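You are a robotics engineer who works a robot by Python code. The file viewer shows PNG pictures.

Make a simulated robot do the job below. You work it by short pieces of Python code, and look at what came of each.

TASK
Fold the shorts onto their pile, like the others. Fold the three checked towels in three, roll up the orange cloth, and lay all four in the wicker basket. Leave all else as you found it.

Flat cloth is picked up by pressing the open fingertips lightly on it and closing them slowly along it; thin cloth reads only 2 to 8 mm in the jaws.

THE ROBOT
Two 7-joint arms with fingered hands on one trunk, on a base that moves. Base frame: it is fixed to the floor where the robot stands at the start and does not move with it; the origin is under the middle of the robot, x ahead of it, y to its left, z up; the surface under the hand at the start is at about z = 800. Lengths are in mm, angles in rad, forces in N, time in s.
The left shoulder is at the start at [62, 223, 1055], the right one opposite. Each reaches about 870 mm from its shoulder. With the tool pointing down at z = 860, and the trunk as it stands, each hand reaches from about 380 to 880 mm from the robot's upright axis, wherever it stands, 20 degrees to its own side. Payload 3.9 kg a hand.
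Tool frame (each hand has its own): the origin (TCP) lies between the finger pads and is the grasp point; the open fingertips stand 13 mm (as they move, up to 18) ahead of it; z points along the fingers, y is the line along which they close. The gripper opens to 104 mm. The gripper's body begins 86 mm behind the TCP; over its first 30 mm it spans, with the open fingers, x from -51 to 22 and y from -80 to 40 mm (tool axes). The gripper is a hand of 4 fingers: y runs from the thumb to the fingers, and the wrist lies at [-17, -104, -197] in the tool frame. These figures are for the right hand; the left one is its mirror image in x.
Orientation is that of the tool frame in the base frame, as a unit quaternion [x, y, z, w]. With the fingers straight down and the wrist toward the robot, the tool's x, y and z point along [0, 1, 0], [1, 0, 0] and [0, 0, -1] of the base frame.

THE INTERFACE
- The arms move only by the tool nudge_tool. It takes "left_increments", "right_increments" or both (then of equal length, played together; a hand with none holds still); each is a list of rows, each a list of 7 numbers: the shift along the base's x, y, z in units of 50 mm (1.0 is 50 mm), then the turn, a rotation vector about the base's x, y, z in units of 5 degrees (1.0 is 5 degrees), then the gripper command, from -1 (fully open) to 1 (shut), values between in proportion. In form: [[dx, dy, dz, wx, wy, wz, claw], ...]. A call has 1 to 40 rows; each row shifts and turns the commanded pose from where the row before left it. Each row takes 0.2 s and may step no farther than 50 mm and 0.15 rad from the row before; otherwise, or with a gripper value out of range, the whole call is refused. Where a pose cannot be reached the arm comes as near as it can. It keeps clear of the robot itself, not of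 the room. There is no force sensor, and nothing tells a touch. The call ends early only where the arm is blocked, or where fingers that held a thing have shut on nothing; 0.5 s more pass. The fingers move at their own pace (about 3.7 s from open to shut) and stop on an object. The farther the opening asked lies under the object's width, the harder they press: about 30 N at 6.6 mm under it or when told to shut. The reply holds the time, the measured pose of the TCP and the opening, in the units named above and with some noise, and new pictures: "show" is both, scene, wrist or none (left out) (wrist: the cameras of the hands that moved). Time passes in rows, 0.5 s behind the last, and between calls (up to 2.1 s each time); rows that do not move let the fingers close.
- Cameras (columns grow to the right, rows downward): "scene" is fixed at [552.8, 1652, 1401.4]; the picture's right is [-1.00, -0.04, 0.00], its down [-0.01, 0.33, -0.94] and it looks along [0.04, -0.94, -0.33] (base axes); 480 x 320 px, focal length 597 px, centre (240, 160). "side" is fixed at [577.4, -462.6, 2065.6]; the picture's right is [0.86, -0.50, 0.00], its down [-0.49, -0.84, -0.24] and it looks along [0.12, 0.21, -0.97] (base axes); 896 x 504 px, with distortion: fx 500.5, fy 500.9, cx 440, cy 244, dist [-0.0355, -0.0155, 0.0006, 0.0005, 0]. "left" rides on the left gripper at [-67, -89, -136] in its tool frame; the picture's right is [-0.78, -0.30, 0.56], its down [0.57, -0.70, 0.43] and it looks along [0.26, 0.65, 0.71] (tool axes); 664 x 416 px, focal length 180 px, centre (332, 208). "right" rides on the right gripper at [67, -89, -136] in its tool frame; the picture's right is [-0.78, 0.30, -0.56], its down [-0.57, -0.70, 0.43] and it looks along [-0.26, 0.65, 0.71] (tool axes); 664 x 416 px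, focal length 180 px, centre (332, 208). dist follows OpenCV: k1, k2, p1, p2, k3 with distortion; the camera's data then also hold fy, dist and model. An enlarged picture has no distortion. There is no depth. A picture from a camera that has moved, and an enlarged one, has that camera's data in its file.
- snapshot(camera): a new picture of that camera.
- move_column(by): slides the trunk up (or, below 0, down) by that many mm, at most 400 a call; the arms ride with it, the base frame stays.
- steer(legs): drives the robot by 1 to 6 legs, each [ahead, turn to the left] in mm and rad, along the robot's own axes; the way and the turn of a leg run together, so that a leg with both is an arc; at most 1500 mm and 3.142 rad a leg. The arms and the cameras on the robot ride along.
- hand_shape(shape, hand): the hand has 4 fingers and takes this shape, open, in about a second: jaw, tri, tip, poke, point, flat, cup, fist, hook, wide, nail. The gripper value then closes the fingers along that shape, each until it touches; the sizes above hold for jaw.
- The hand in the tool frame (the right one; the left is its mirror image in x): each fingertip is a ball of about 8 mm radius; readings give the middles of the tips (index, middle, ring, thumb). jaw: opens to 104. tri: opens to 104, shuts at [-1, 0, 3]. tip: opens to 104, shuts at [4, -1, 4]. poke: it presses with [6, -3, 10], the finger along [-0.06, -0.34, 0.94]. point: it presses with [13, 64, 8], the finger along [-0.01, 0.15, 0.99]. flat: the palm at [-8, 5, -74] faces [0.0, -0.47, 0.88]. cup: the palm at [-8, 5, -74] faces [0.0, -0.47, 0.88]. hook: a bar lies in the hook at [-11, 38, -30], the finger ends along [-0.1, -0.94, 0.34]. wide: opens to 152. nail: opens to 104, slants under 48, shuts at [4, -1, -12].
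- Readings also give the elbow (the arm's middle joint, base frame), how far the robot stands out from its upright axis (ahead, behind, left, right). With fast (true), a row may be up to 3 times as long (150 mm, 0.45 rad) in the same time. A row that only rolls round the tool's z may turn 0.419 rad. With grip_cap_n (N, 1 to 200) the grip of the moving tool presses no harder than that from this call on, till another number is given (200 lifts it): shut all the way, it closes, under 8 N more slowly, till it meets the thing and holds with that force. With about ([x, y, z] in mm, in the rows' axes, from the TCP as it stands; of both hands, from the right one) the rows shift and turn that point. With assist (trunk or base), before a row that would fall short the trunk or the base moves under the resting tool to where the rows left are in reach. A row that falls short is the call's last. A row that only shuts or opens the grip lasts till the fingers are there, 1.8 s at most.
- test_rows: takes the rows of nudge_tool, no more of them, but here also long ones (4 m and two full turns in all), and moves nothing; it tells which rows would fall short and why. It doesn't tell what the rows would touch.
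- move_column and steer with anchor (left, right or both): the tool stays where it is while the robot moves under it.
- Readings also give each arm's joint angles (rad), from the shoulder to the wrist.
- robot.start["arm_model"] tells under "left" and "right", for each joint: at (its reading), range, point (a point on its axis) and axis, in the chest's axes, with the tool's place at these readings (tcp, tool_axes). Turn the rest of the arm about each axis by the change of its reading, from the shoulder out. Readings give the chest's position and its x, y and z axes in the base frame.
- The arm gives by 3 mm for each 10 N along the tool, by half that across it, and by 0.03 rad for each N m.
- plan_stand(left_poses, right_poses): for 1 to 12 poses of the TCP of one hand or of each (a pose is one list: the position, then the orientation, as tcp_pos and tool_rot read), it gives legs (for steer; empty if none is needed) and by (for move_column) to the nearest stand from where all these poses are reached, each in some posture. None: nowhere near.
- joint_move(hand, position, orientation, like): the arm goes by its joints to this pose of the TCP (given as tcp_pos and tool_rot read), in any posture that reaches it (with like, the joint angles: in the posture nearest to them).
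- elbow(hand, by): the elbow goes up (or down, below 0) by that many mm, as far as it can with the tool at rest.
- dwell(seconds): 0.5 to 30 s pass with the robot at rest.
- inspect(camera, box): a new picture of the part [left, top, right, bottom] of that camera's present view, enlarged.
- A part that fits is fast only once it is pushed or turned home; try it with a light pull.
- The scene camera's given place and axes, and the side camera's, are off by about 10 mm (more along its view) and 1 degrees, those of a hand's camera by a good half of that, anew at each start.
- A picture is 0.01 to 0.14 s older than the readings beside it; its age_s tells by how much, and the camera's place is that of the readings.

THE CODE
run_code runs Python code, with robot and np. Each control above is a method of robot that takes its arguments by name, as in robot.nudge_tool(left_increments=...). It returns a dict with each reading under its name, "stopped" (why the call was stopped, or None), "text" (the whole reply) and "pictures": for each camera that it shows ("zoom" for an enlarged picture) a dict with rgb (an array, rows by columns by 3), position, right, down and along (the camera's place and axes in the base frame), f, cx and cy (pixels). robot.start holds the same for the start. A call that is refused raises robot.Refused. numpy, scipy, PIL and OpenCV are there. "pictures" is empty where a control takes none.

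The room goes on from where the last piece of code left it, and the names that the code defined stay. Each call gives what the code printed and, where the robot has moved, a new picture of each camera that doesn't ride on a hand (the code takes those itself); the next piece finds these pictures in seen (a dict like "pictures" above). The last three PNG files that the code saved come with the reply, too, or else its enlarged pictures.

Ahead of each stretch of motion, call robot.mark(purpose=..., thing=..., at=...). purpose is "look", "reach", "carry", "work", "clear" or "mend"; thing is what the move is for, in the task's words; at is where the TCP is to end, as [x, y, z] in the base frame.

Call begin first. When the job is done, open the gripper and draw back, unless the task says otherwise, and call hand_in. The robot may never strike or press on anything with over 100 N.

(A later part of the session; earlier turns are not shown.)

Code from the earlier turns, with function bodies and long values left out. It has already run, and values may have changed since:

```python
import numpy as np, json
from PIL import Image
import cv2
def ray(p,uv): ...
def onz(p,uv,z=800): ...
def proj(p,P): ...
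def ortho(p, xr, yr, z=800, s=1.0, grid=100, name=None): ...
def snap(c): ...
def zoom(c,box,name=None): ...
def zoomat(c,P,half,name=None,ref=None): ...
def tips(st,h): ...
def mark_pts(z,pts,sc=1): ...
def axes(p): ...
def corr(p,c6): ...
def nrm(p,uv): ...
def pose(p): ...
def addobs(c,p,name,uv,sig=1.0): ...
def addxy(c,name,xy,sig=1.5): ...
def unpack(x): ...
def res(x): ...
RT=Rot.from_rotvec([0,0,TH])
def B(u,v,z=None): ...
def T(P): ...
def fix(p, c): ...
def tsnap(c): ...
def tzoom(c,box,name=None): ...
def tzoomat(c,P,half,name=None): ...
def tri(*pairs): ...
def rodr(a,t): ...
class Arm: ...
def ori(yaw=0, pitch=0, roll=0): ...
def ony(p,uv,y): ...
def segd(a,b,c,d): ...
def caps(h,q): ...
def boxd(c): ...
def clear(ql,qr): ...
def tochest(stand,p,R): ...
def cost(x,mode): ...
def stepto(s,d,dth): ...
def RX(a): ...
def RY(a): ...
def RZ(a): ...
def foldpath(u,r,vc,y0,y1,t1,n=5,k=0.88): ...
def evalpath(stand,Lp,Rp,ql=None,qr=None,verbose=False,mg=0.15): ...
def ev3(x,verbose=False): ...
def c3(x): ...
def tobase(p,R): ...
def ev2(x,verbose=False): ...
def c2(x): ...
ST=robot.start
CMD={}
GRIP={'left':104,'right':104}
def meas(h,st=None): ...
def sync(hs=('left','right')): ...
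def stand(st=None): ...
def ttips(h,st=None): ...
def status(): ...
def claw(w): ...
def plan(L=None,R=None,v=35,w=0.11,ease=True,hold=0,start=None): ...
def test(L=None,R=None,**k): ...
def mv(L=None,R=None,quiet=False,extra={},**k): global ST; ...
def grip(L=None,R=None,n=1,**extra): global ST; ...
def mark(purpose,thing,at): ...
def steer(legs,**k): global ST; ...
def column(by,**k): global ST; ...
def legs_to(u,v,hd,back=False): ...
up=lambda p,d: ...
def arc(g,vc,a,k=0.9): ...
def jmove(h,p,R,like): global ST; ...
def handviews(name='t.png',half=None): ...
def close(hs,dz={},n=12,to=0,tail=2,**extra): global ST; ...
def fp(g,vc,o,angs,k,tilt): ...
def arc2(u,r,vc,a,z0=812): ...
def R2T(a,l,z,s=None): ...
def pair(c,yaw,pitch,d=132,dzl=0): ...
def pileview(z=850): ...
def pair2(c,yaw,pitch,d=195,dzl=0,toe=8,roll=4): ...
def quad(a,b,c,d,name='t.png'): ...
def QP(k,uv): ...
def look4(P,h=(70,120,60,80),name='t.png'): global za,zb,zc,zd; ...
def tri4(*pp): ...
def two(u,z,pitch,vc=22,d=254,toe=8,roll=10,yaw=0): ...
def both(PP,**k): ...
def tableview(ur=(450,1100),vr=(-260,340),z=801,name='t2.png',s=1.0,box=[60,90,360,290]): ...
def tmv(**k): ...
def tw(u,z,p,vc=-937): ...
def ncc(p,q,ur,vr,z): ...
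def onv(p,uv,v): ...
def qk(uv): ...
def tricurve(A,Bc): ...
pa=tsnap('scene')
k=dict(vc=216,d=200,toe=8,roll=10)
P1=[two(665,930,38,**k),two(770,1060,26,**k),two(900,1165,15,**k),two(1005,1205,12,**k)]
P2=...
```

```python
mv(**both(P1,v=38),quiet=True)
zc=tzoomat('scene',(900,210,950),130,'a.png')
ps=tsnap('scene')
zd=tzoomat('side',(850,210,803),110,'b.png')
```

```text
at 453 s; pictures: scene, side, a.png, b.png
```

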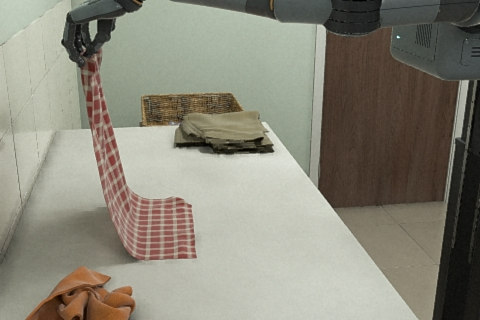

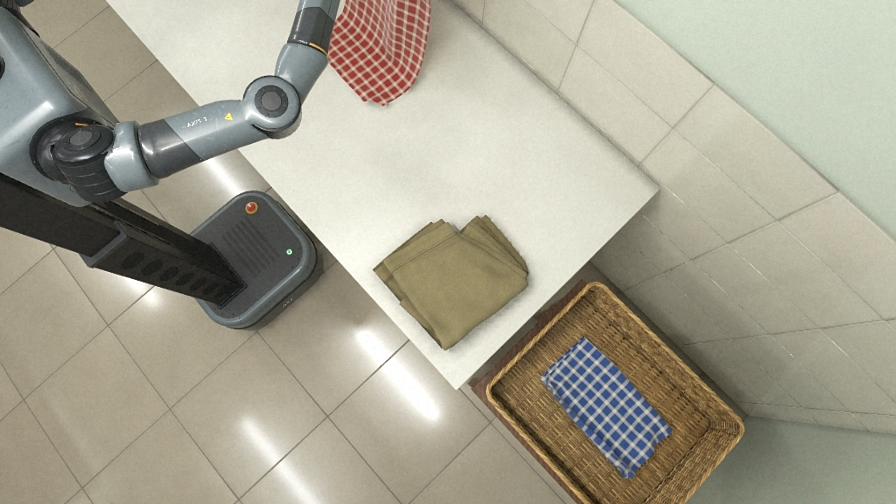

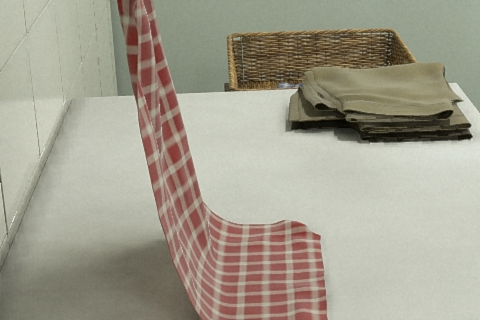

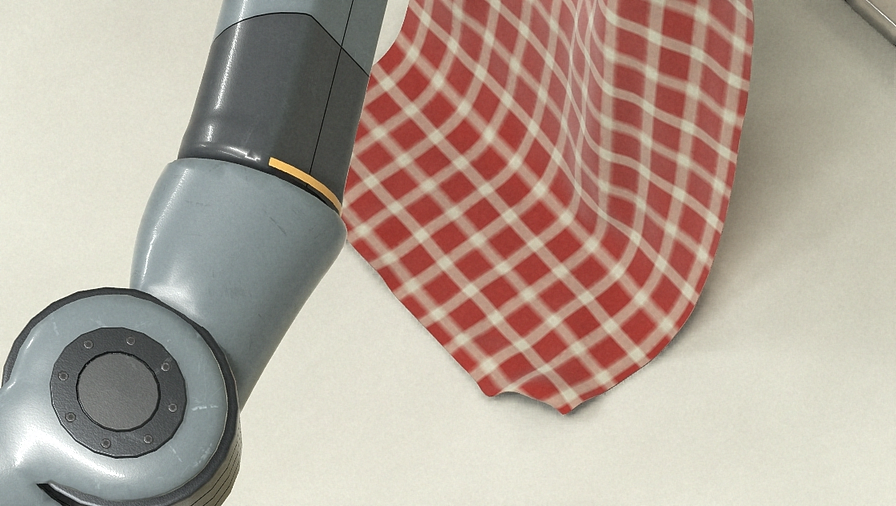

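```python
print(np.round(onz(ps,(196,258),801)))
mv(**both(P2,v=32))
ortho(tzoomat('side',(800,210,803),120),(560,1020),(20,400),803,2,50,'a.png')
zc=tzoomat('scene',(800,260,810),100,'b.png')
```

```text
[812. 386. 801.]
t 457.7 stand [ 184.3  255.8   -0.3 1325.2] stopped None
left [614.5 314.8 826.3] err [ 0.5 -1.2  0.3] rot err 0.3 w 0.0 q [ 0.27  0.74 -1.48  1.53 -1.33 -1.06  2.32] tipz [829.7 829.1 826.5 828.6]
right [613.4 113.6 825.8] err [-0.6 -2.4 -0.2] rot err 0.1 w 1.1 q [-0.22  0.73 -0.78  1.57 -1.92 -0.59  2.56] tipz [828.4 829.2 826.2 824.5]
at 458 s; pictures: scene, side, a.png, b.png
```

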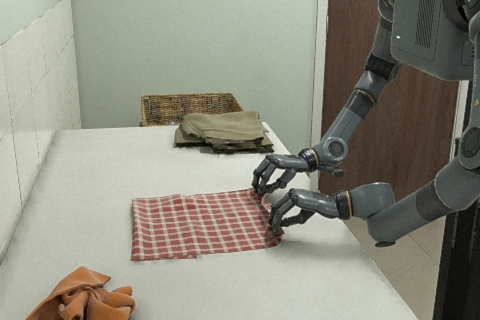

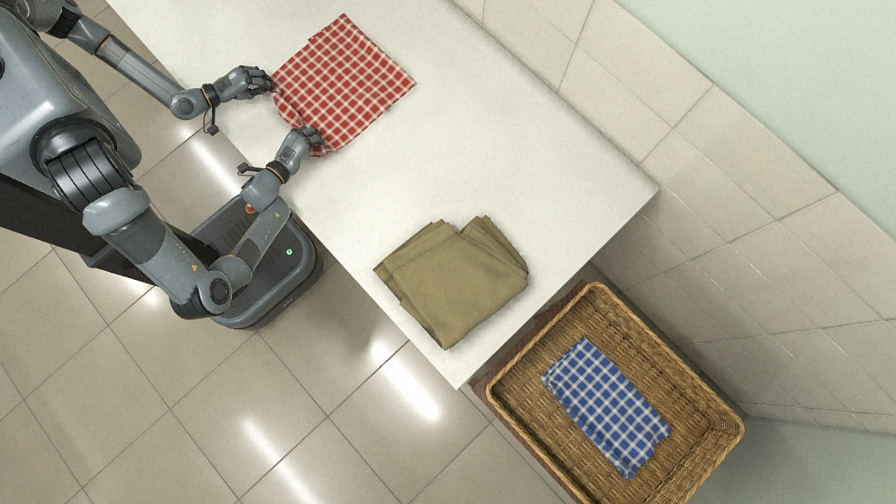

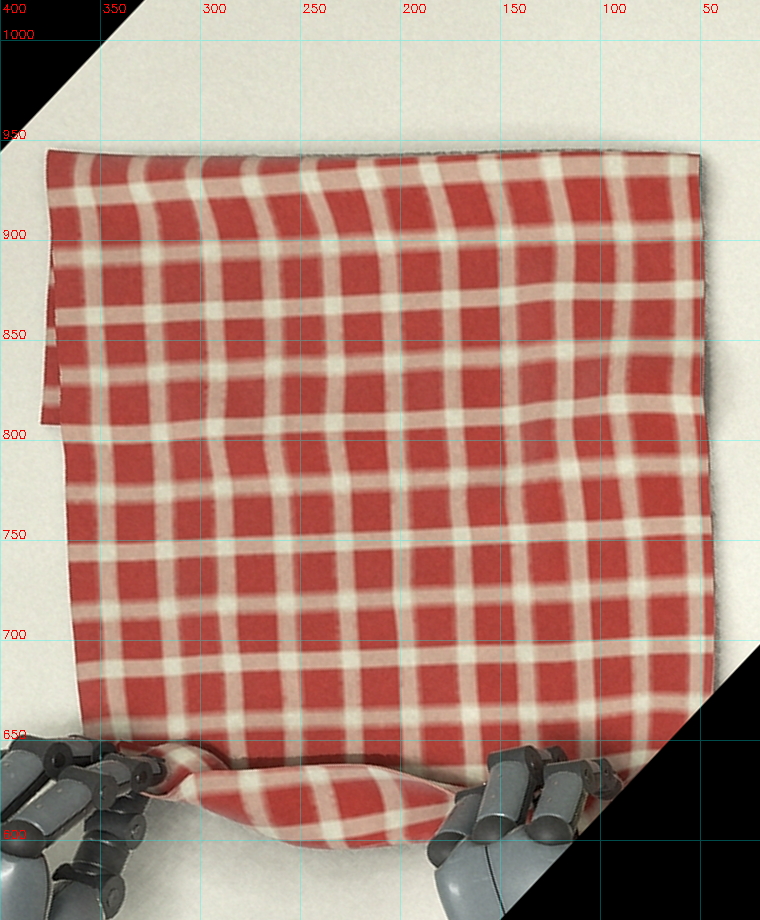

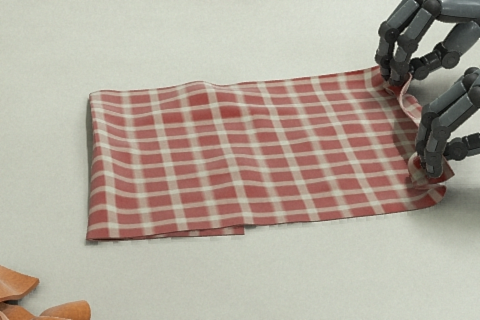

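```python
k=dict(vc=213,d=200,toe=8,roll=10)
P3=[two(585,838,36,**k),two(552,826,32,**k)]
r=test(**both(P3,v=25))
P4=[two(535,835,28,**k),two(530,880,15,**k)]
r=test(**both(P3+P4,v=25))
```

```text
5 rows: every row is in reach
left fingertips at the last pose, as now bent (base frame): [[480.0, 418.0, 829.0], [477.0, 437.0, 827.0], [472.0, 456.0, 825.0], [471.0, 425.0, 829.0]]
right fingertips at the last pose, as now bent (base frame): [[518.0, 239.0, 827.0], [527.0, 224.0, 827.0], [529.0, 204.0, 825.0], [514.0, 228.0, 825.0]]
7 rows: every row is in reach
left fingertips at the last pose, as now bent (base frame): [[459.0, 413.0, 881.0], [455.0, 432.0, 879.0], [450.0, 451.0, 877.0], [450.0, 420.0, 883.0]]
right fingertips at the last pose, as now bent (base frame): [[496.0, 235.0, 880.0], [505.0, 219.0, 878.0], [507.0, 199.0, 877.0], [492.0, 223.0, 879.0]]
at 458 s; pictures: scene, side
```

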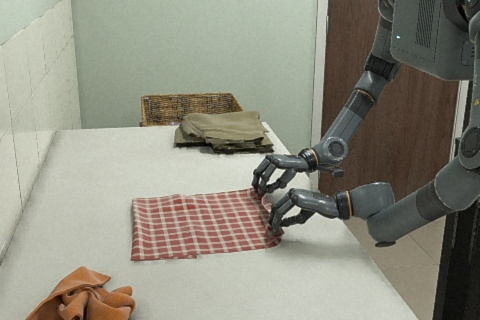

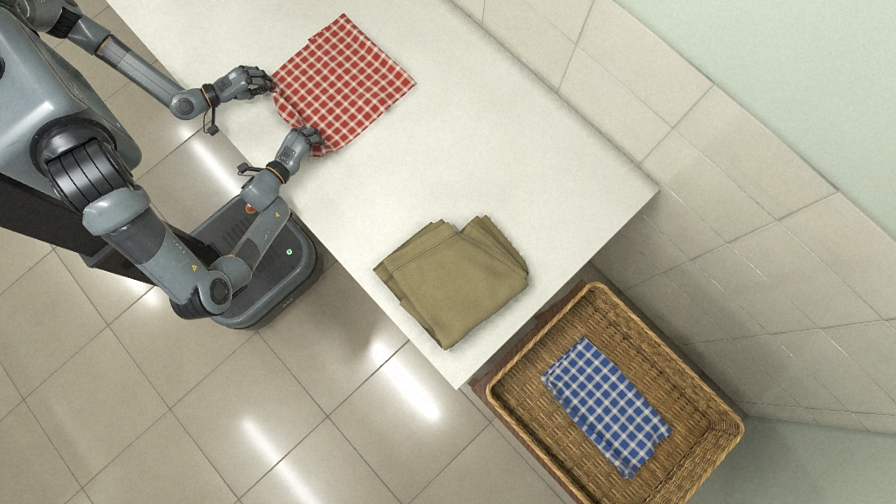

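```python
mv(**both(P3,v=25),quiet=True)
mark('reach','red checked towel',(720,330,807))
grip(L=30,R=30,n=2)
def op(PP,w): return [((l[0],l[1],w),(r[0],r[1],w)) for l,r in PP]
P4=op([two(532,832,28,**k)],30)+op([two(535,872,20,**k),two(620,915,8,vc=208,d=230,toe=3,roll=4),two(700,890,2,vc=206,d=246,toe=0,roll=1)],70)
ok=tmv(**both(P4,v=30))
pz=tzoomat('side',(750,210,803),125)
ortho(pz,(510,980),(20,400),803,2,50,'a.png')
handviews()
```

```text
t 460.5 stand [ 184.3  255.9   -0.3 1325.9] stopped None
left [552.  311.6 826.4] err [ 0.  -1.4  0.4] rot err 0.2 w 30.5 q [ 0.18  0.81 -1.5   1.74 -1.19 -1.05  2.17] tipz [835.  833.5 835.9 810.8]
right [552.5 110.9 826.4] err [ 0.5 -2.1  0.4] rot err 0.4 w 29.7 q [-0.4   0.78 -0.73  1.75 -1.76 -0.48  2.38] tipz [835.2 834.6 835.3 811.1]
10 rows: every row is in reach
left fingertips at the last pose, as now bent (base frame): [[635.0, 470.0, 888.0], [630.0, 490.0, 887.0], [626.0, 509.0, 890.0], [587.0, 469.0, 887.0]]
right fingertips at the last pose, as now bent (base frame): [[685.0, 247.0, 887.0], [690.0, 228.0, 886.0], [694.0, 208.0, 889.0], [641.0, 228.0, 886.0]]
t 463.2 stand [ 184.1  255.8   -0.3 1325.8] stopped None
left [699.8 328.1 890.4] err [-0.2 -0.9  0.4] rot err 0.2 w 67.2 q [ 0.55  0.77 -1.25  1.89  0.06 -1.18  1.48] tipz [888.2 887.7 890.4 885.6]
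right [700.3  80.7 890.2] err [ 0.3 -2.3  0.2] rot err 0.3 w 69.7 q [ 0.19  0.83 -0.84  1.95  0.07 -1.03  1.11] tipz [888.1 887.7 890.  885.1]
at 463 s; pictures: scene, side, a.png, t.png
```

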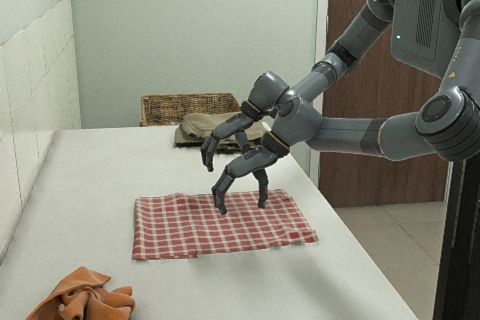

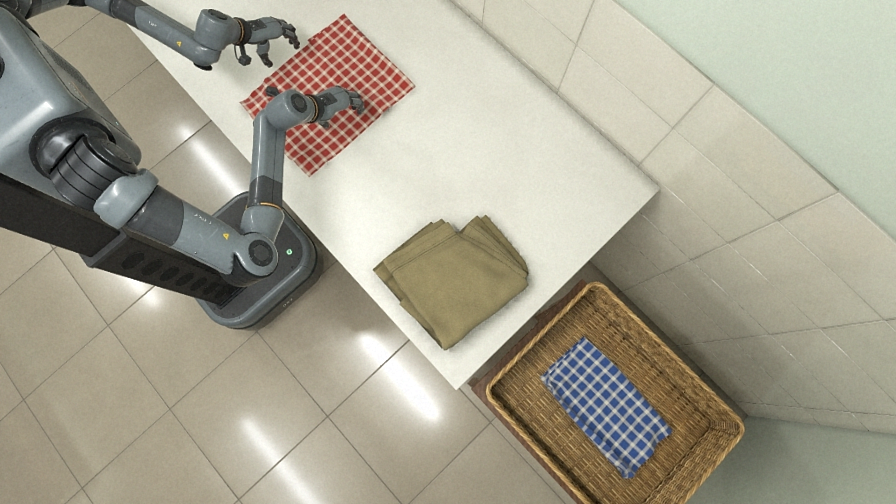

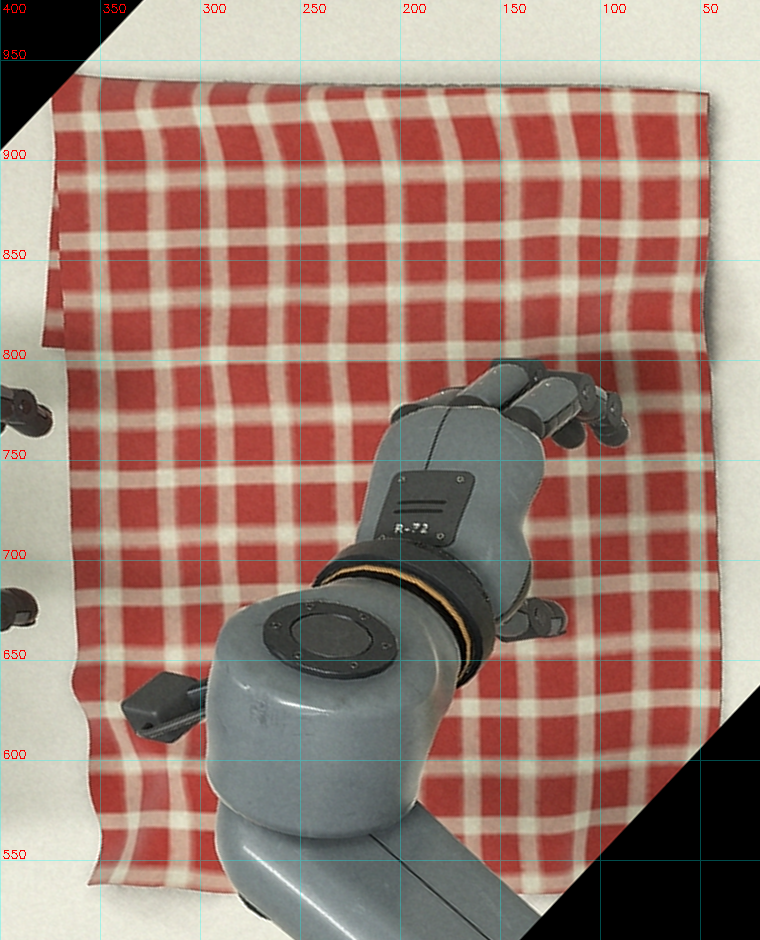

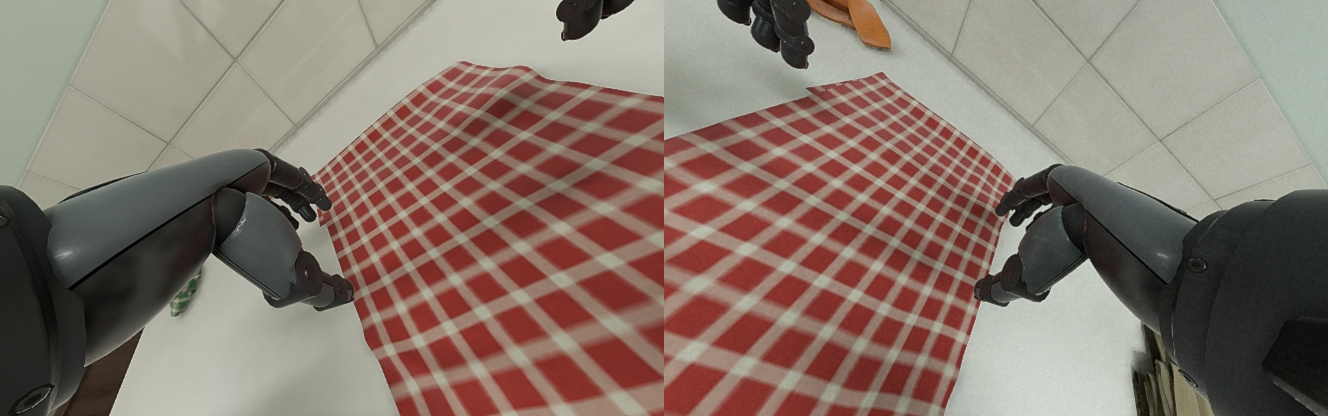

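```python
def tipview(h,ur,vr,s=2,z=802):
    im=ortho(tsnap(h),ur,vr,z,s,50)
    for t in ttips(h): cv2.circle(im,(int((vr[1]-t[1])*s),int((ur[1]-t[0])*s)),int(8*s),(255,255,0),1)
    return im
Image.fromarray(np.hstack([tipview('left',(510,850),(200,420)),tipview('right',(510,850),(0,220))])).save('a.png')
```

```text
at 463 s; pictures: a.png
```

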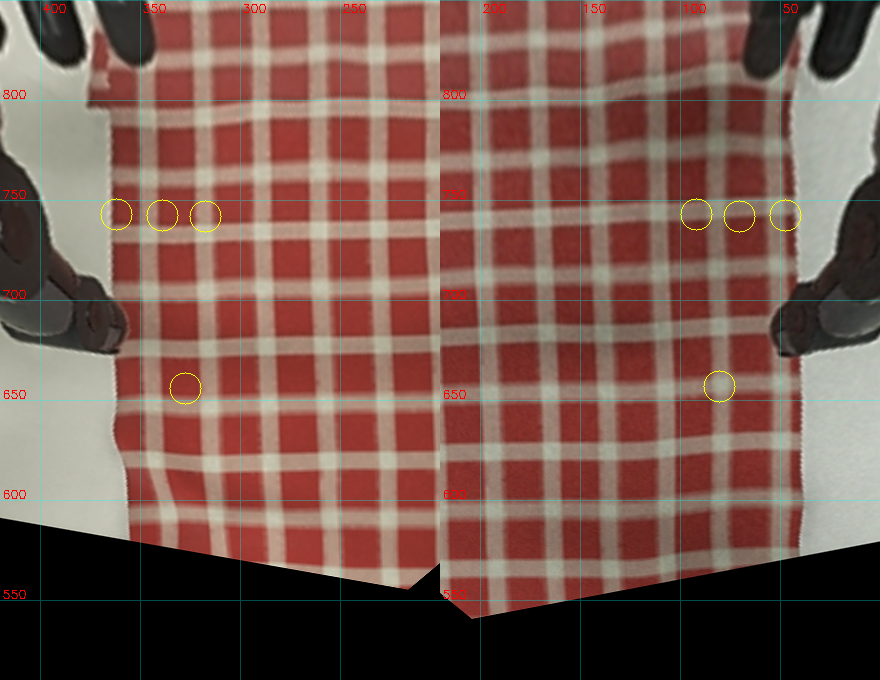

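```python
OL,OR=ori(0,1.5,-1),ori(0,1.5,1)
ok=tmv(L=[((707,328,835),OL,70),((707,328,806),OL,70)],R=[((715,83,837),OR,70),((715,83,807),OR,70)],v=22)
print(np.round(ttips('left'),1),np.round(ttips('right'),1))
```

```text
6 rows: every row is in reach
left fingertips at the last pose, as now bent (base frame): [[661.0, 473.0, 804.0], [656.0, 494.0, 804.0], [652.0, 516.0, 806.0], [574.0, 465.0, 802.0]]
right fingertips at the last pose, as now bent (base frame): [[718.0, 257.0, 804.0], [723.0, 235.0, 804.0], [728.0, 214.0, 806.0], [637.0, 227.0, 802.0]]
t 464.7 stand [ 181.3  255.8   -0.3 1325.6] stopped None
left [706.4 326.  810.6] err [-0.6 -2.   4.6] rot err 0.3 w 66.9 q [ 0.52  0.64 -1.31  1.61 -0.02 -1.    1.53] tipz [807.9 807.4 810.1 806.3]
right [715.2  81.8 813. ] err [ 0.2 -1.2  6. ] rot err 0.6 w 69.2 q [ 0.21  0.69 -0.89  1.66 -0.   -0.85  1.12] tipz [810.5 810.  812.2 809.2]
[[748.2 315.1 807.9]
 [748.8 336.8 807.4]
 [749.4 359.5 810.1]
 [662.3 325.3 806.3]] [[757.4  93.  810.5]
 [756.8  71.4 810. ]
 [757.3  48.6 812.2]
 [671.2  80.7 809.2]]
at 465 s; pictures: scene, side
```

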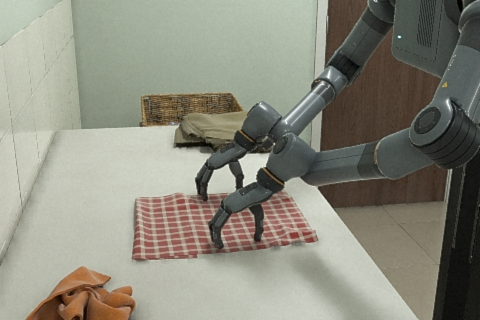

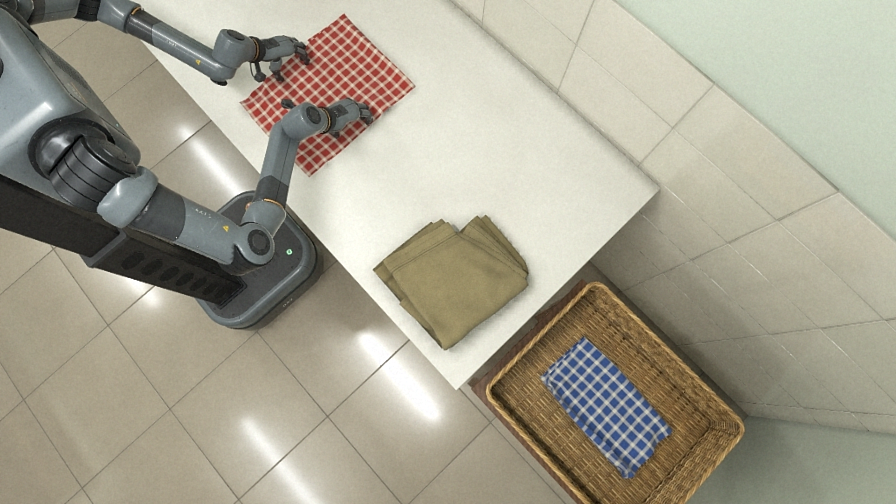

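```python
mark('work','red checked towel',(712,205,1275))
close(['left','right'],{'left':1,'right':2},n=14)
print(ST['left_fingertips'],ST['right_fingertips'])
look4((711,205,815),(200,200,80,100))
```

```text
t 466.2 stand [ 184.2  255.8   -0.3 1324.7] stopped stopped in row 3 (right hand): the held thing left the tool; the commanded pose is now the measured one
left [708.9 325.5 811.5] err [ 1.9 -2.5  4.5] rot err 0.0 w 58.5 q [ 0.52  0.65 -1.31  1.62 -0.02 -1.    1.53] tipz [809.2 808.5 811.4 806.6]
right [716.7  82.3 812.8] err [ 1.7 -0.7  3.8] rot err 0.4 w 59.4 q [ 0.21  0.69 -0.89  1.66 -0.   -0.86  1.12] tipz [810.1 809.7 811.2 808.7]
[[-9.7, 35.2, 3.4], [11.0, 35.8, 3.8], [33.6, 34.7, 0.4], [0.3, -40.4, 3.8]] [[10.5, 34.6, 3.8], [-11.8, 35.2, 3.8], [-33.4, 34.6, 1.8], [-1.2, -41.8, 3.0]]
at 466 s; pictures: scene, side, t.png
```

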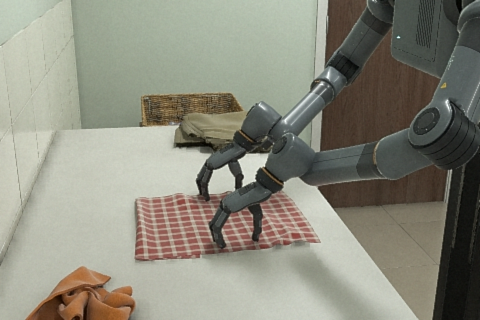

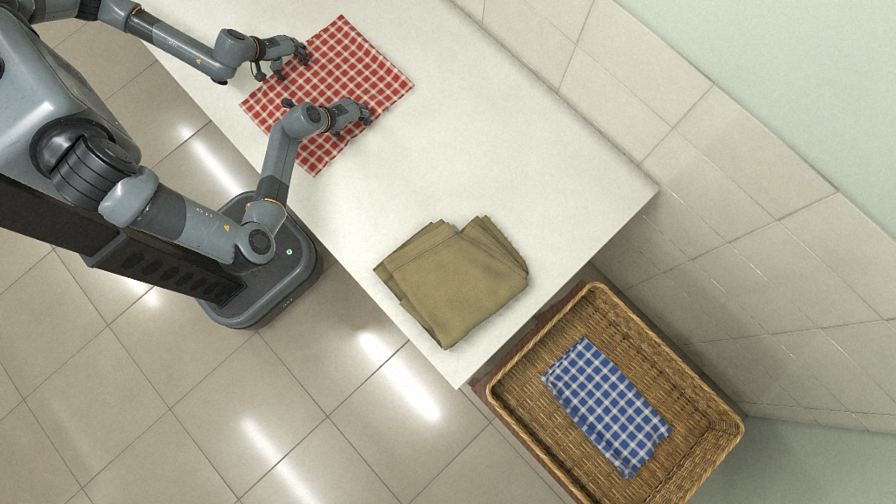

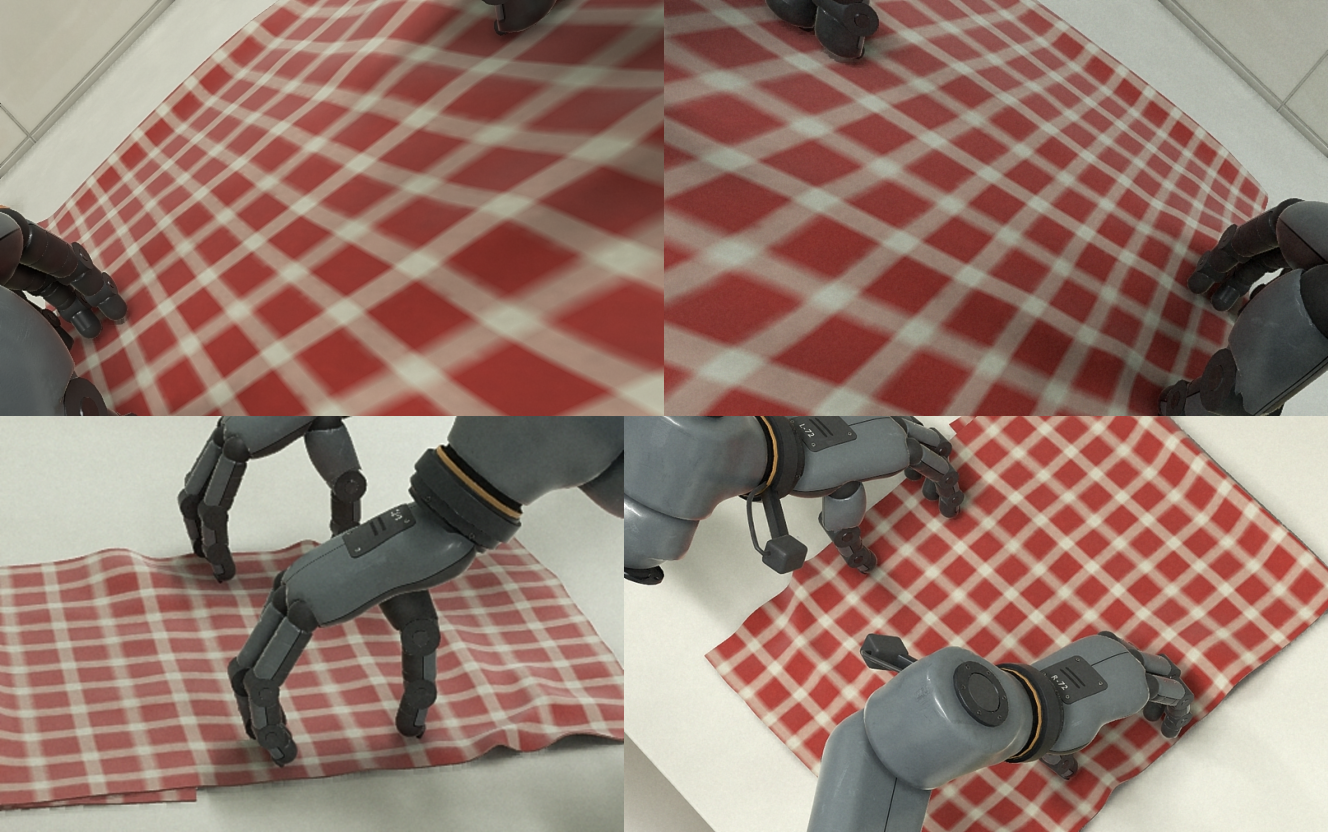

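```python
sync(); GRIP['left']=58.5; GRIP['right']=59.4; print(CMD)
close(['left','right'],{'left':-4.5,'right':-4.5},n=12)
print(ST['left_fingertips'],ST['right_fingertips'])
look4((711,205,815),(200,200,80,100))
```

```text
{'left': (array([708.948, 325.479, 811.5  ]), Rotation.from_matrix(array([[-0.   ,  1.   ,  0.027],
                            [ 1.   ,  0.001, -0.017],
                            [-0.017,  0.027, -0.999]]))), 'right': (array([716.75 ,  82.282, 812.8  ]), Rotation.from_matrix(array([[-0.006,  1.   ,  0.026],
                            [ 1.   ,  0.006,  0.021],
                            [ 0.021,  0.027, -0.999]])))}
t 517.6 stand [ 182.   255.9   -0.3 1324.9] stopped None
left [708.5 325.3 810. ] err [-0.5 -0.2  3. ] rot err 0.5 w 1.1 q [ 0.52  0.64 -1.31  1.6  -0.04 -0.99  1.54] tipz [806.4 806.8 809.9 809.6]
right [716.6  83.3 813.3] err [-0.2  1.1  5. ] rot err 0.1 w 56.6 q [ 0.21  0.69 -0.89  1.66  0.   -0.85  1.12] tipz [810.6 810.1 811.6 808.8]
[[-7.3, 7.8, 4.0], [10.5, 7.2, 3.3], [29.6, 3.3, -0.3], [-0.6, -4.6, 0.3]] [[10.5, 34.6, 3.8], [-11.8, 35.2, 3.8], [-33.4, 34.6, 1.8], [-0.3, -36.7, 3.6]]
at 518 s; pictures: scene, side, t.png
```

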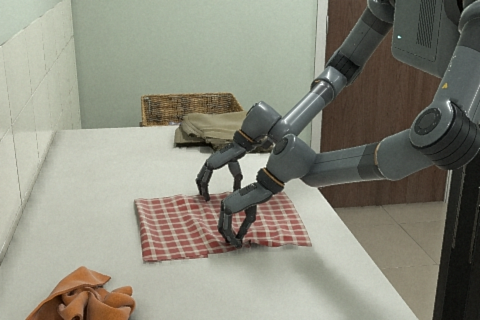

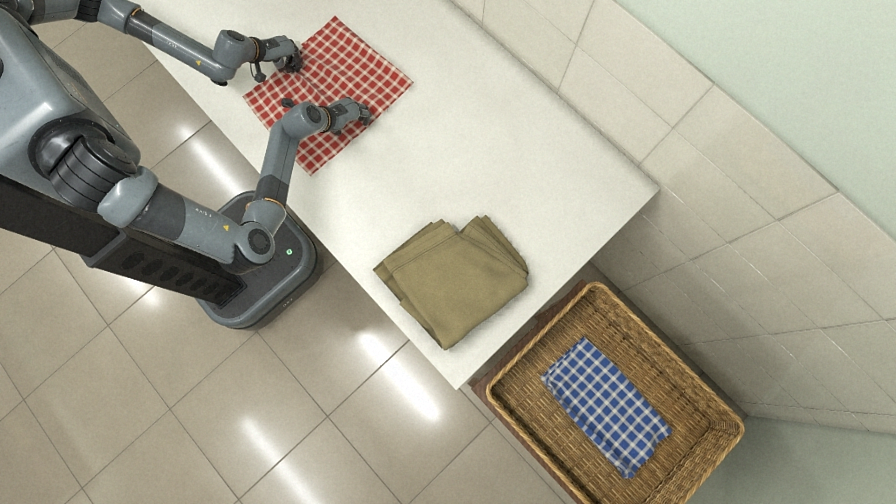

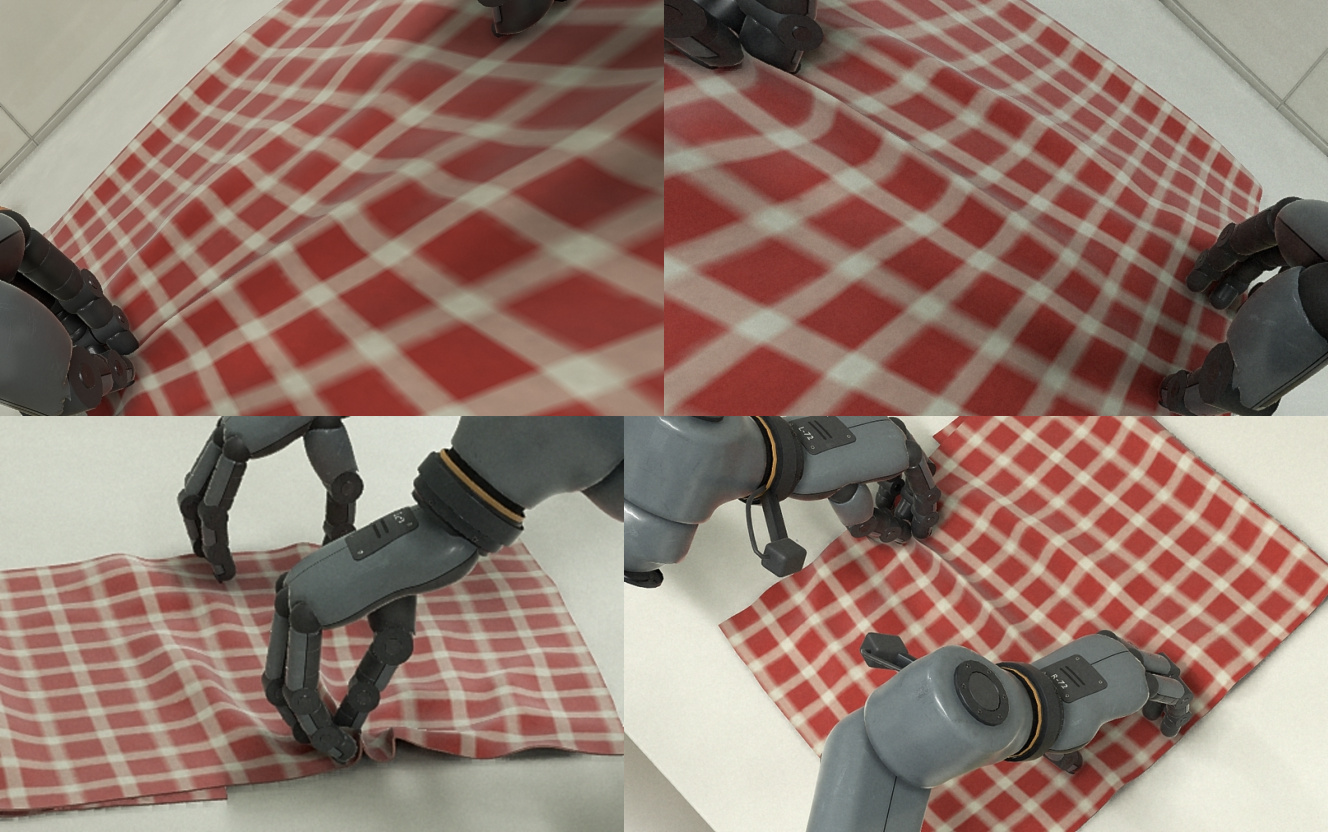

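```python
print(ST['text'])
look4((711,326,812),(45,40,30,35))
```

```text
time: 517.6
left_tcp_pos: [619.4, 473.4, 810.0]
left_tool_rot: [0.625, 0.781, 0.008, 0.018]
left_width: 1.1
left_shape: jaw
left_fingertips: [[-7.3, 7.8, 4.0], [10.5, 7.2, 3.3], [29.6, 3.3, -0.3], [-0.6, -4.6, 0.3]]
left_joint angles: [0.517, 0.642, -1.311, 1.604, -0.04, -0.991, 1.539]
left_elbow: [267.0, 691.0, 1118.1]
right_tcp_pos: [680.6, 239.2, 813.3]
right_tool_rot: [0.622, 0.783, 0.017, -0.001]
right_width: 56.6
right_shape: jaw
right_fingertips: [[10.5, 34.6, 3.8], [-11.8, 35.2, 3.8], [-33.4, 34.6, 1.8], [-0.3, -36.7, 3.6]]
right_joint angles: [0.213, 0.686, -0.892, 1.655, 0.003, -0.853, 1.119]
right_elbow: [354.1, -53.0, 1096.8]
left joints allow a turn about the tool's z of: [2.618, -2.269]
right joints allow a turn about the tool's z of: [2.618, -0.873]
trunk travel left (down, up): [-778.0, 162.0]
robot x, y, heading: [118.4, 289.9, 0.219]
stands out: [600.0, 240.0, 430.0, 460.0]
chest position: [121.1, 289.7, 1324.9]
chest axes: [[0.9765, 0.2155, 0.0018], [-0.2155, 0.9765, -0.0002], [-0.0018, -0.0002, 1.0]]
at 518 s; pictures: t.png
```

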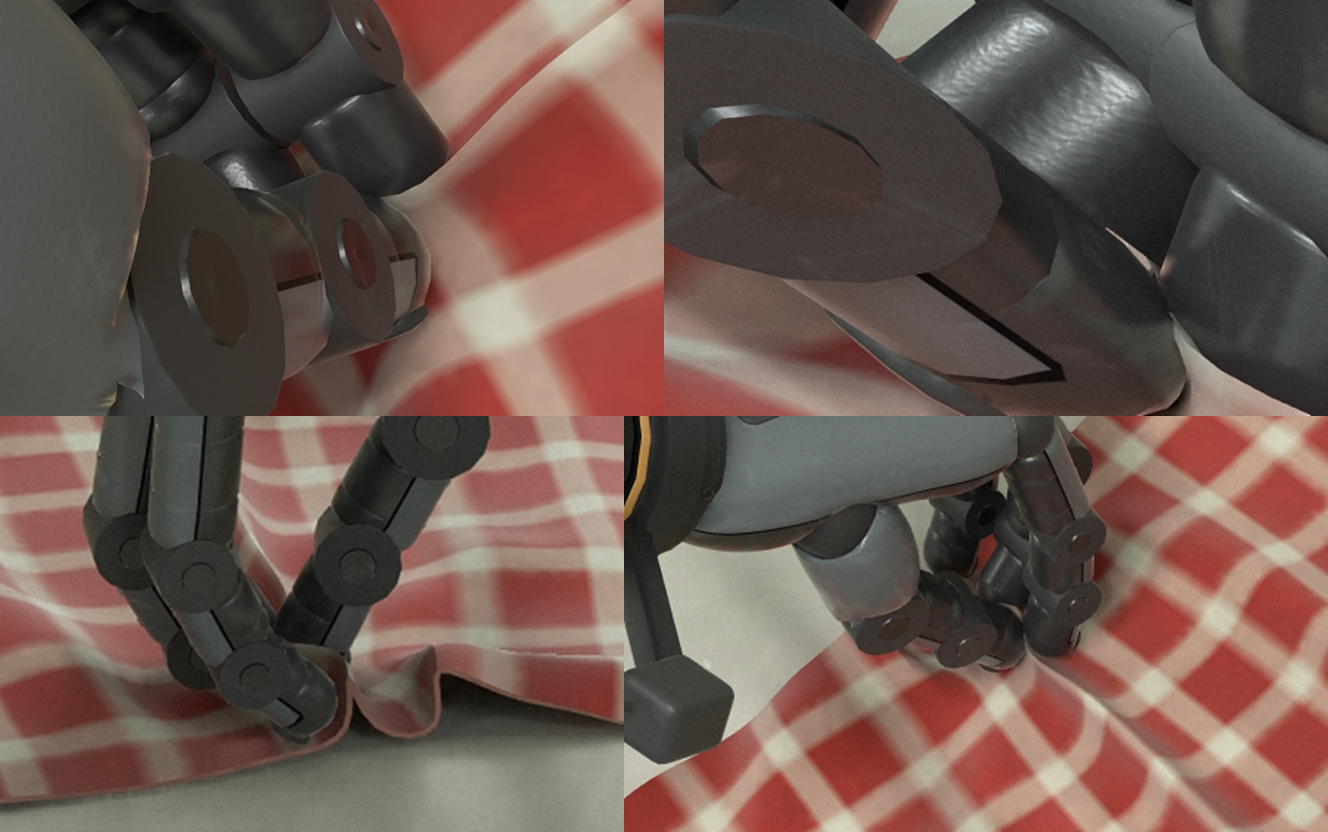

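```python
mark('mend','red checked towel',(713,84,810))
GRIP['right']=57
mv(R=[((715,84,819),OR,57)],v=12,quiet=True)
mv(R=[((713,84,819),OR,70),((713,84,810),OR,70)],v=4,ease=False)
close(['right'],{'right':0.5},n=12,tail=1)
print(ST['right_fingertips'])
look4((711,205,815),(200,200,80,100))
```

```text
t 520.0 stand [ 182.1  256.    -0.3 1324.9] stopped None
left [708.6 325.2 809.9] err [-0.4 -0.3  2.9] rot err 0.6 w 1.1 q [ 0.52  0.64 -1.31  1.6  -0.04 -0.99  1.54] tipz [806.3 806.7 809.7 809.4]
right [713.   84.4 813.1] err [0.  0.4 3.1] rot err 0.4 w 68.0 q [ 0.2   0.68 -0.89  1.66 -0.01 -0.86  1.12] tipz [810.3 810.5 813.4 808.9]
t 524.2 stand [ 183.8  255.7   -0.3 1324.7] stopped stopped in row 5 (right hand): the held thing left the tool; the commanded pose is now the measured one
left [709.4 324.7 810.3] err [ 0.4 -0.8  3.3] rot err 0.7 w 0.8 q [ 0.52  0.64 -1.31  1.61 -0.04 -0.99  1.54] tipz [806.8 807.  810.1 809.8]
right [715.   84.9 813.6] err [2.  0.9 3.1] rot err 0.3 w 43.4 q [ 0.2   0.68 -0.88  1.66 -0.01 -0.87  1.13] tipz [810.5 811.2 812.5 808.8]
[[8.5, 27.8, 4.0], [-10.4, 27.7, 2.9], [-32.3, 28.7, 1.1], [-1.6, -34.1, 3.9]]
at 524 s; pictures: scene, side, t.png
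```

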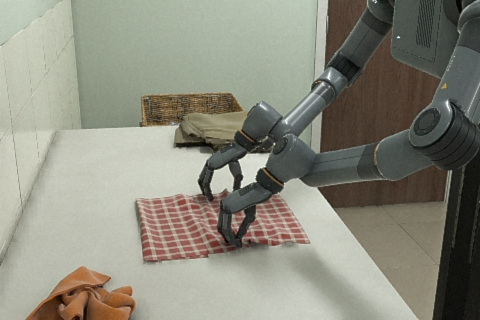

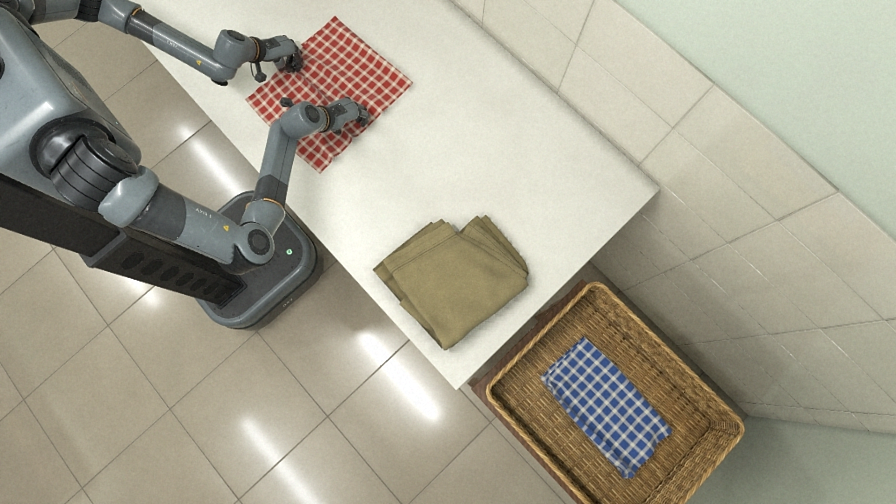

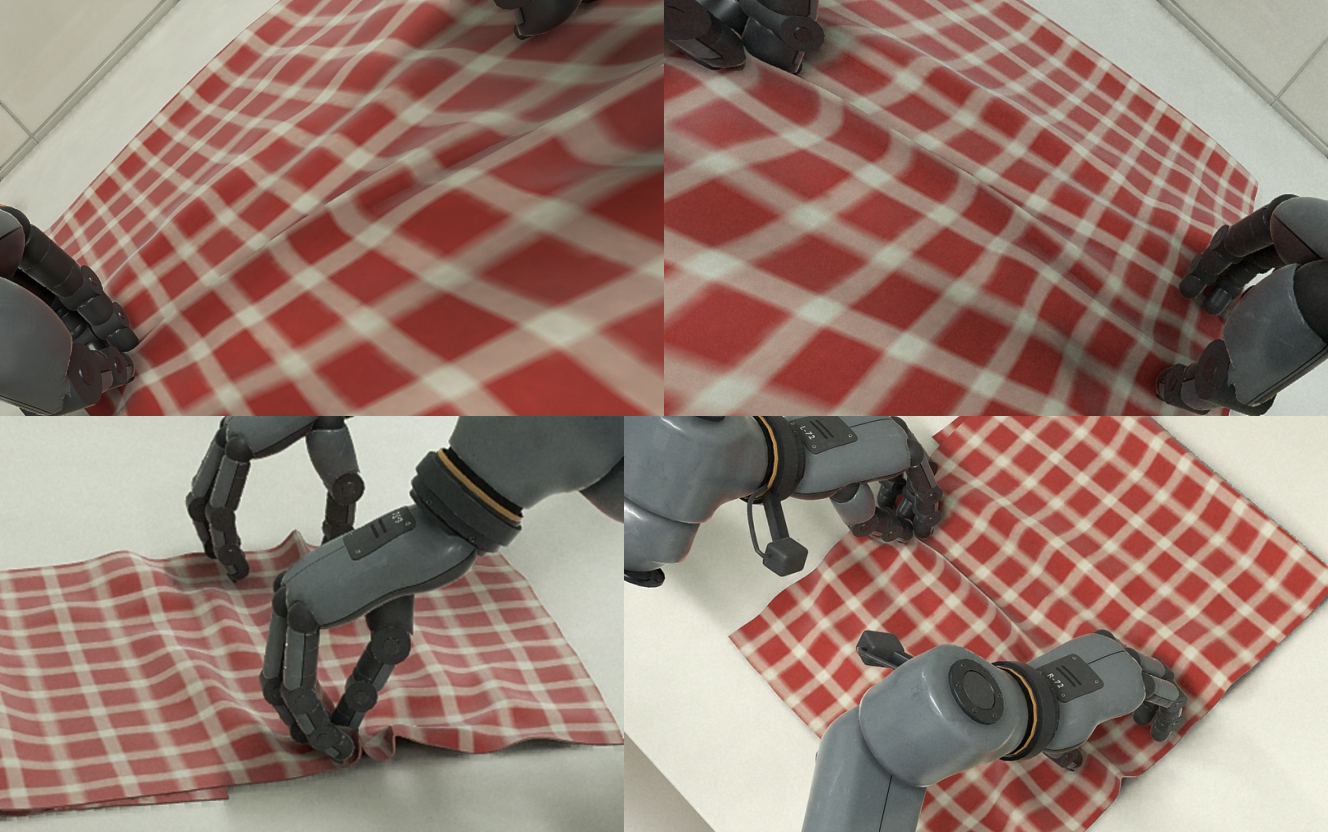

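```python
sync(['right']); 
dz=RT.apply([0,0,-2.5])/50
ST=robot.nudge_tool(right_increments=[[*map(float,dz),0,0,0,1.0]]+[[0,0,0,0,0,0,1.0]]*2)
CMD['right']=(CMD['right'][0]+[0,0,-2.5],CMD['right'][1]); GRIP['right']=0; status()
print(ST['right_fingertips'])
look4((713,85,815),(40,50,35,40))
```

```text
t 525.3 stand [ 182.7  256.1   -0.3 1325. ] stopped None
left [708.9 324.6 810.3] err [-0.  -0.9  3.3] rot err 0.7 w 0.8 q [ 0.52  0.64 -1.31  1.61 -0.04 -0.99  1.54] tipz [806.8 807.  810.1 809.8]
right [714.1  85.3 813.3] err [-0.9  0.4  2.2] rot err 0.0 w 16.2 q [ 0.2   0.68 -0.89  1.66 -0.01 -0.87  1.12] tipz [809.5 808.6 813.  809.6]
[[8.3, 12.9, 4.3], [-11.0, 11.7, 4.7], [-29.9, 12.5, -0.1], [-0.6, -22.1, 3.1]]
at 527 s; pictures: scene, side, t.png
```

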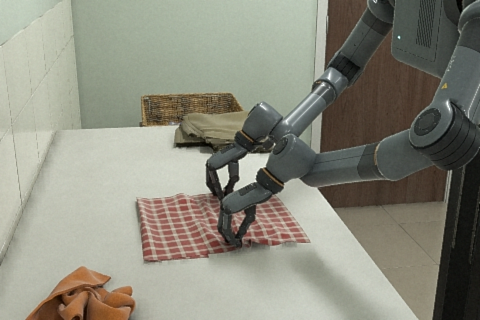

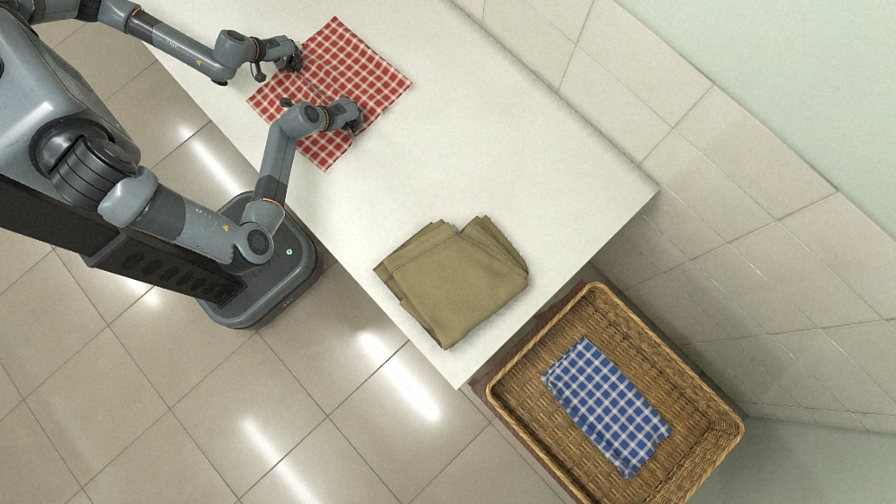

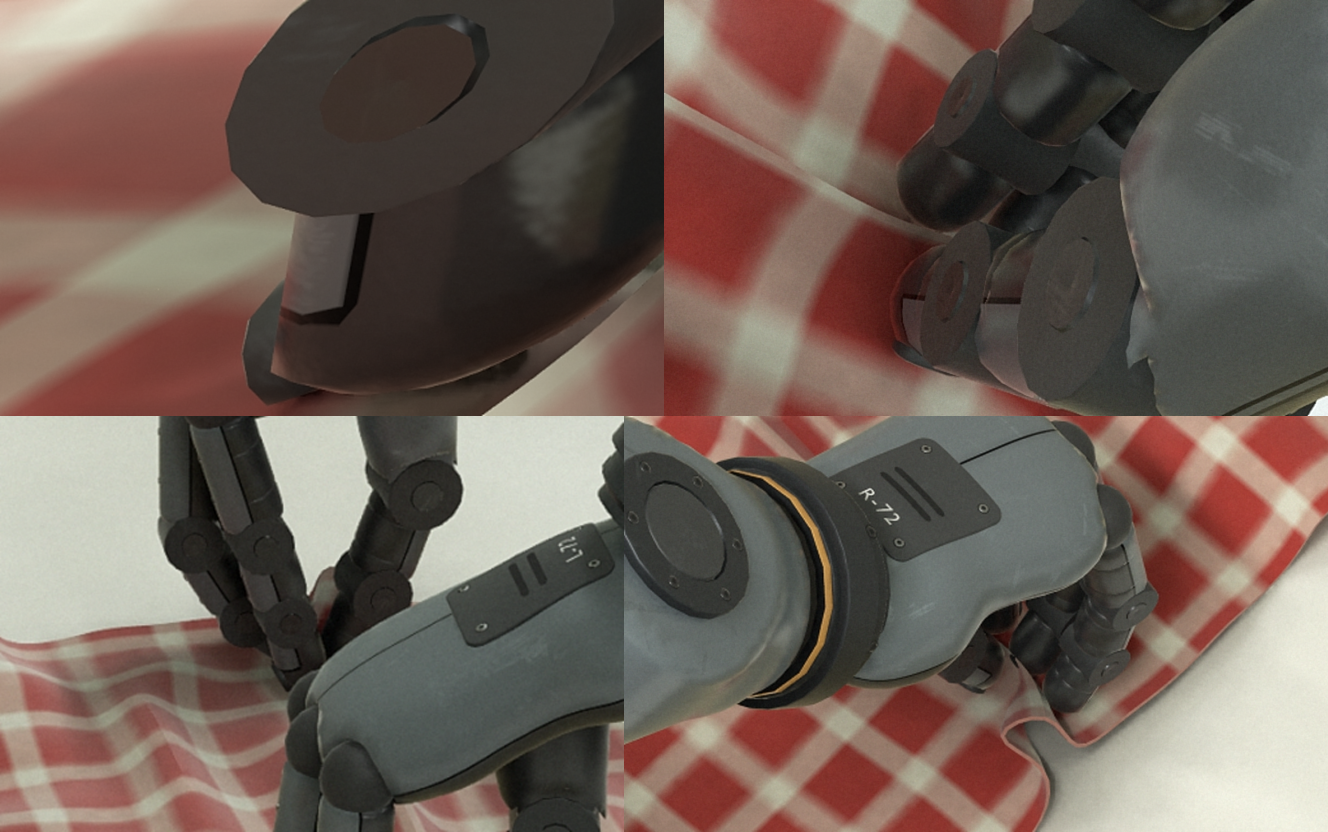

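```python
mark('work','red checked towel',(712,215,1275))
grip(L=0,R=0,n=1)
print(ST['left_fingertips'],ST['right_fingertips'])
if ST['right_width']<8:
    mv(L=[((711,326,870),ori(0,3,-1),0)],R=[((712,83,872),ori(0,3,1),0)],v=20)
    print(ST['left_fingertips'],ST['right_fingertips'])
look4((711,205,850),(200,200,80,100))
```

```text
t 527.5 stand [ 182.9  256.3   -0.3 1325. ] stopped None
left [709.  324.3 810.4] err [ 0.1 -1.1  3.4] rot err 0.8 w 0.8 q [ 0.52  0.64 -1.31  1.61 -0.04 -0.99  1.54] tipz [806.9 807.1 810.2 809.9]
right [714.9  86.2 814.1] err [-0.1  1.3  3. ] rot err 0.4 w 0.0 q [ 0.2   0.67 -0.89  1.66 -0.03 -0.86  1.13] tipz [814.8 809.4 812.1 811.9]
[[-7.3, 7.8, 4.0], [10.5, 7.2, 3.3], [29.6, 3.3, -0.3], [-0.6, -4.6, 0.3]] [[6.1, -10.1, -0.9], [-11.2, 5.0, 4.6], [-29.5, -0.8, 1.4], [-5.2, -7.3, 1.9]]
t 529.6 stand [ 184.4  255.8   -0.3 1324.6] stopped None
left [711.1 325.4 873.1] err [ 0.1 -0.6  3.1] rot err 0.4 w 0.6 q [ 0.55  0.73 -1.26  1.81  0.02 -1.12  1.49] tipz [869.7 870.  873.  871.6]
right [710.7  83.1 870.6] err [-1.3  0.1 -1.4] rot err 0.1 w 0.0 q [ 0.18  0.76 -0.83  1.86  0.02 -0.98  1.1 ] tipz [871.8 865.1 868.6 869.6]
[[-7.3, 7.8, 4.0], [10.5, 7.2, 3.3], [29.6, 3.3, -0.3], [1.4, -4.1, 1.2]] [[5.9, -9.1, -1.6], [-11.1, 6.6, 5.6], [-29.5, -0.8, 1.4], [-5.5, -6.3, 0.6]]
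at 530 s; pictures: scene, side, t.png
```

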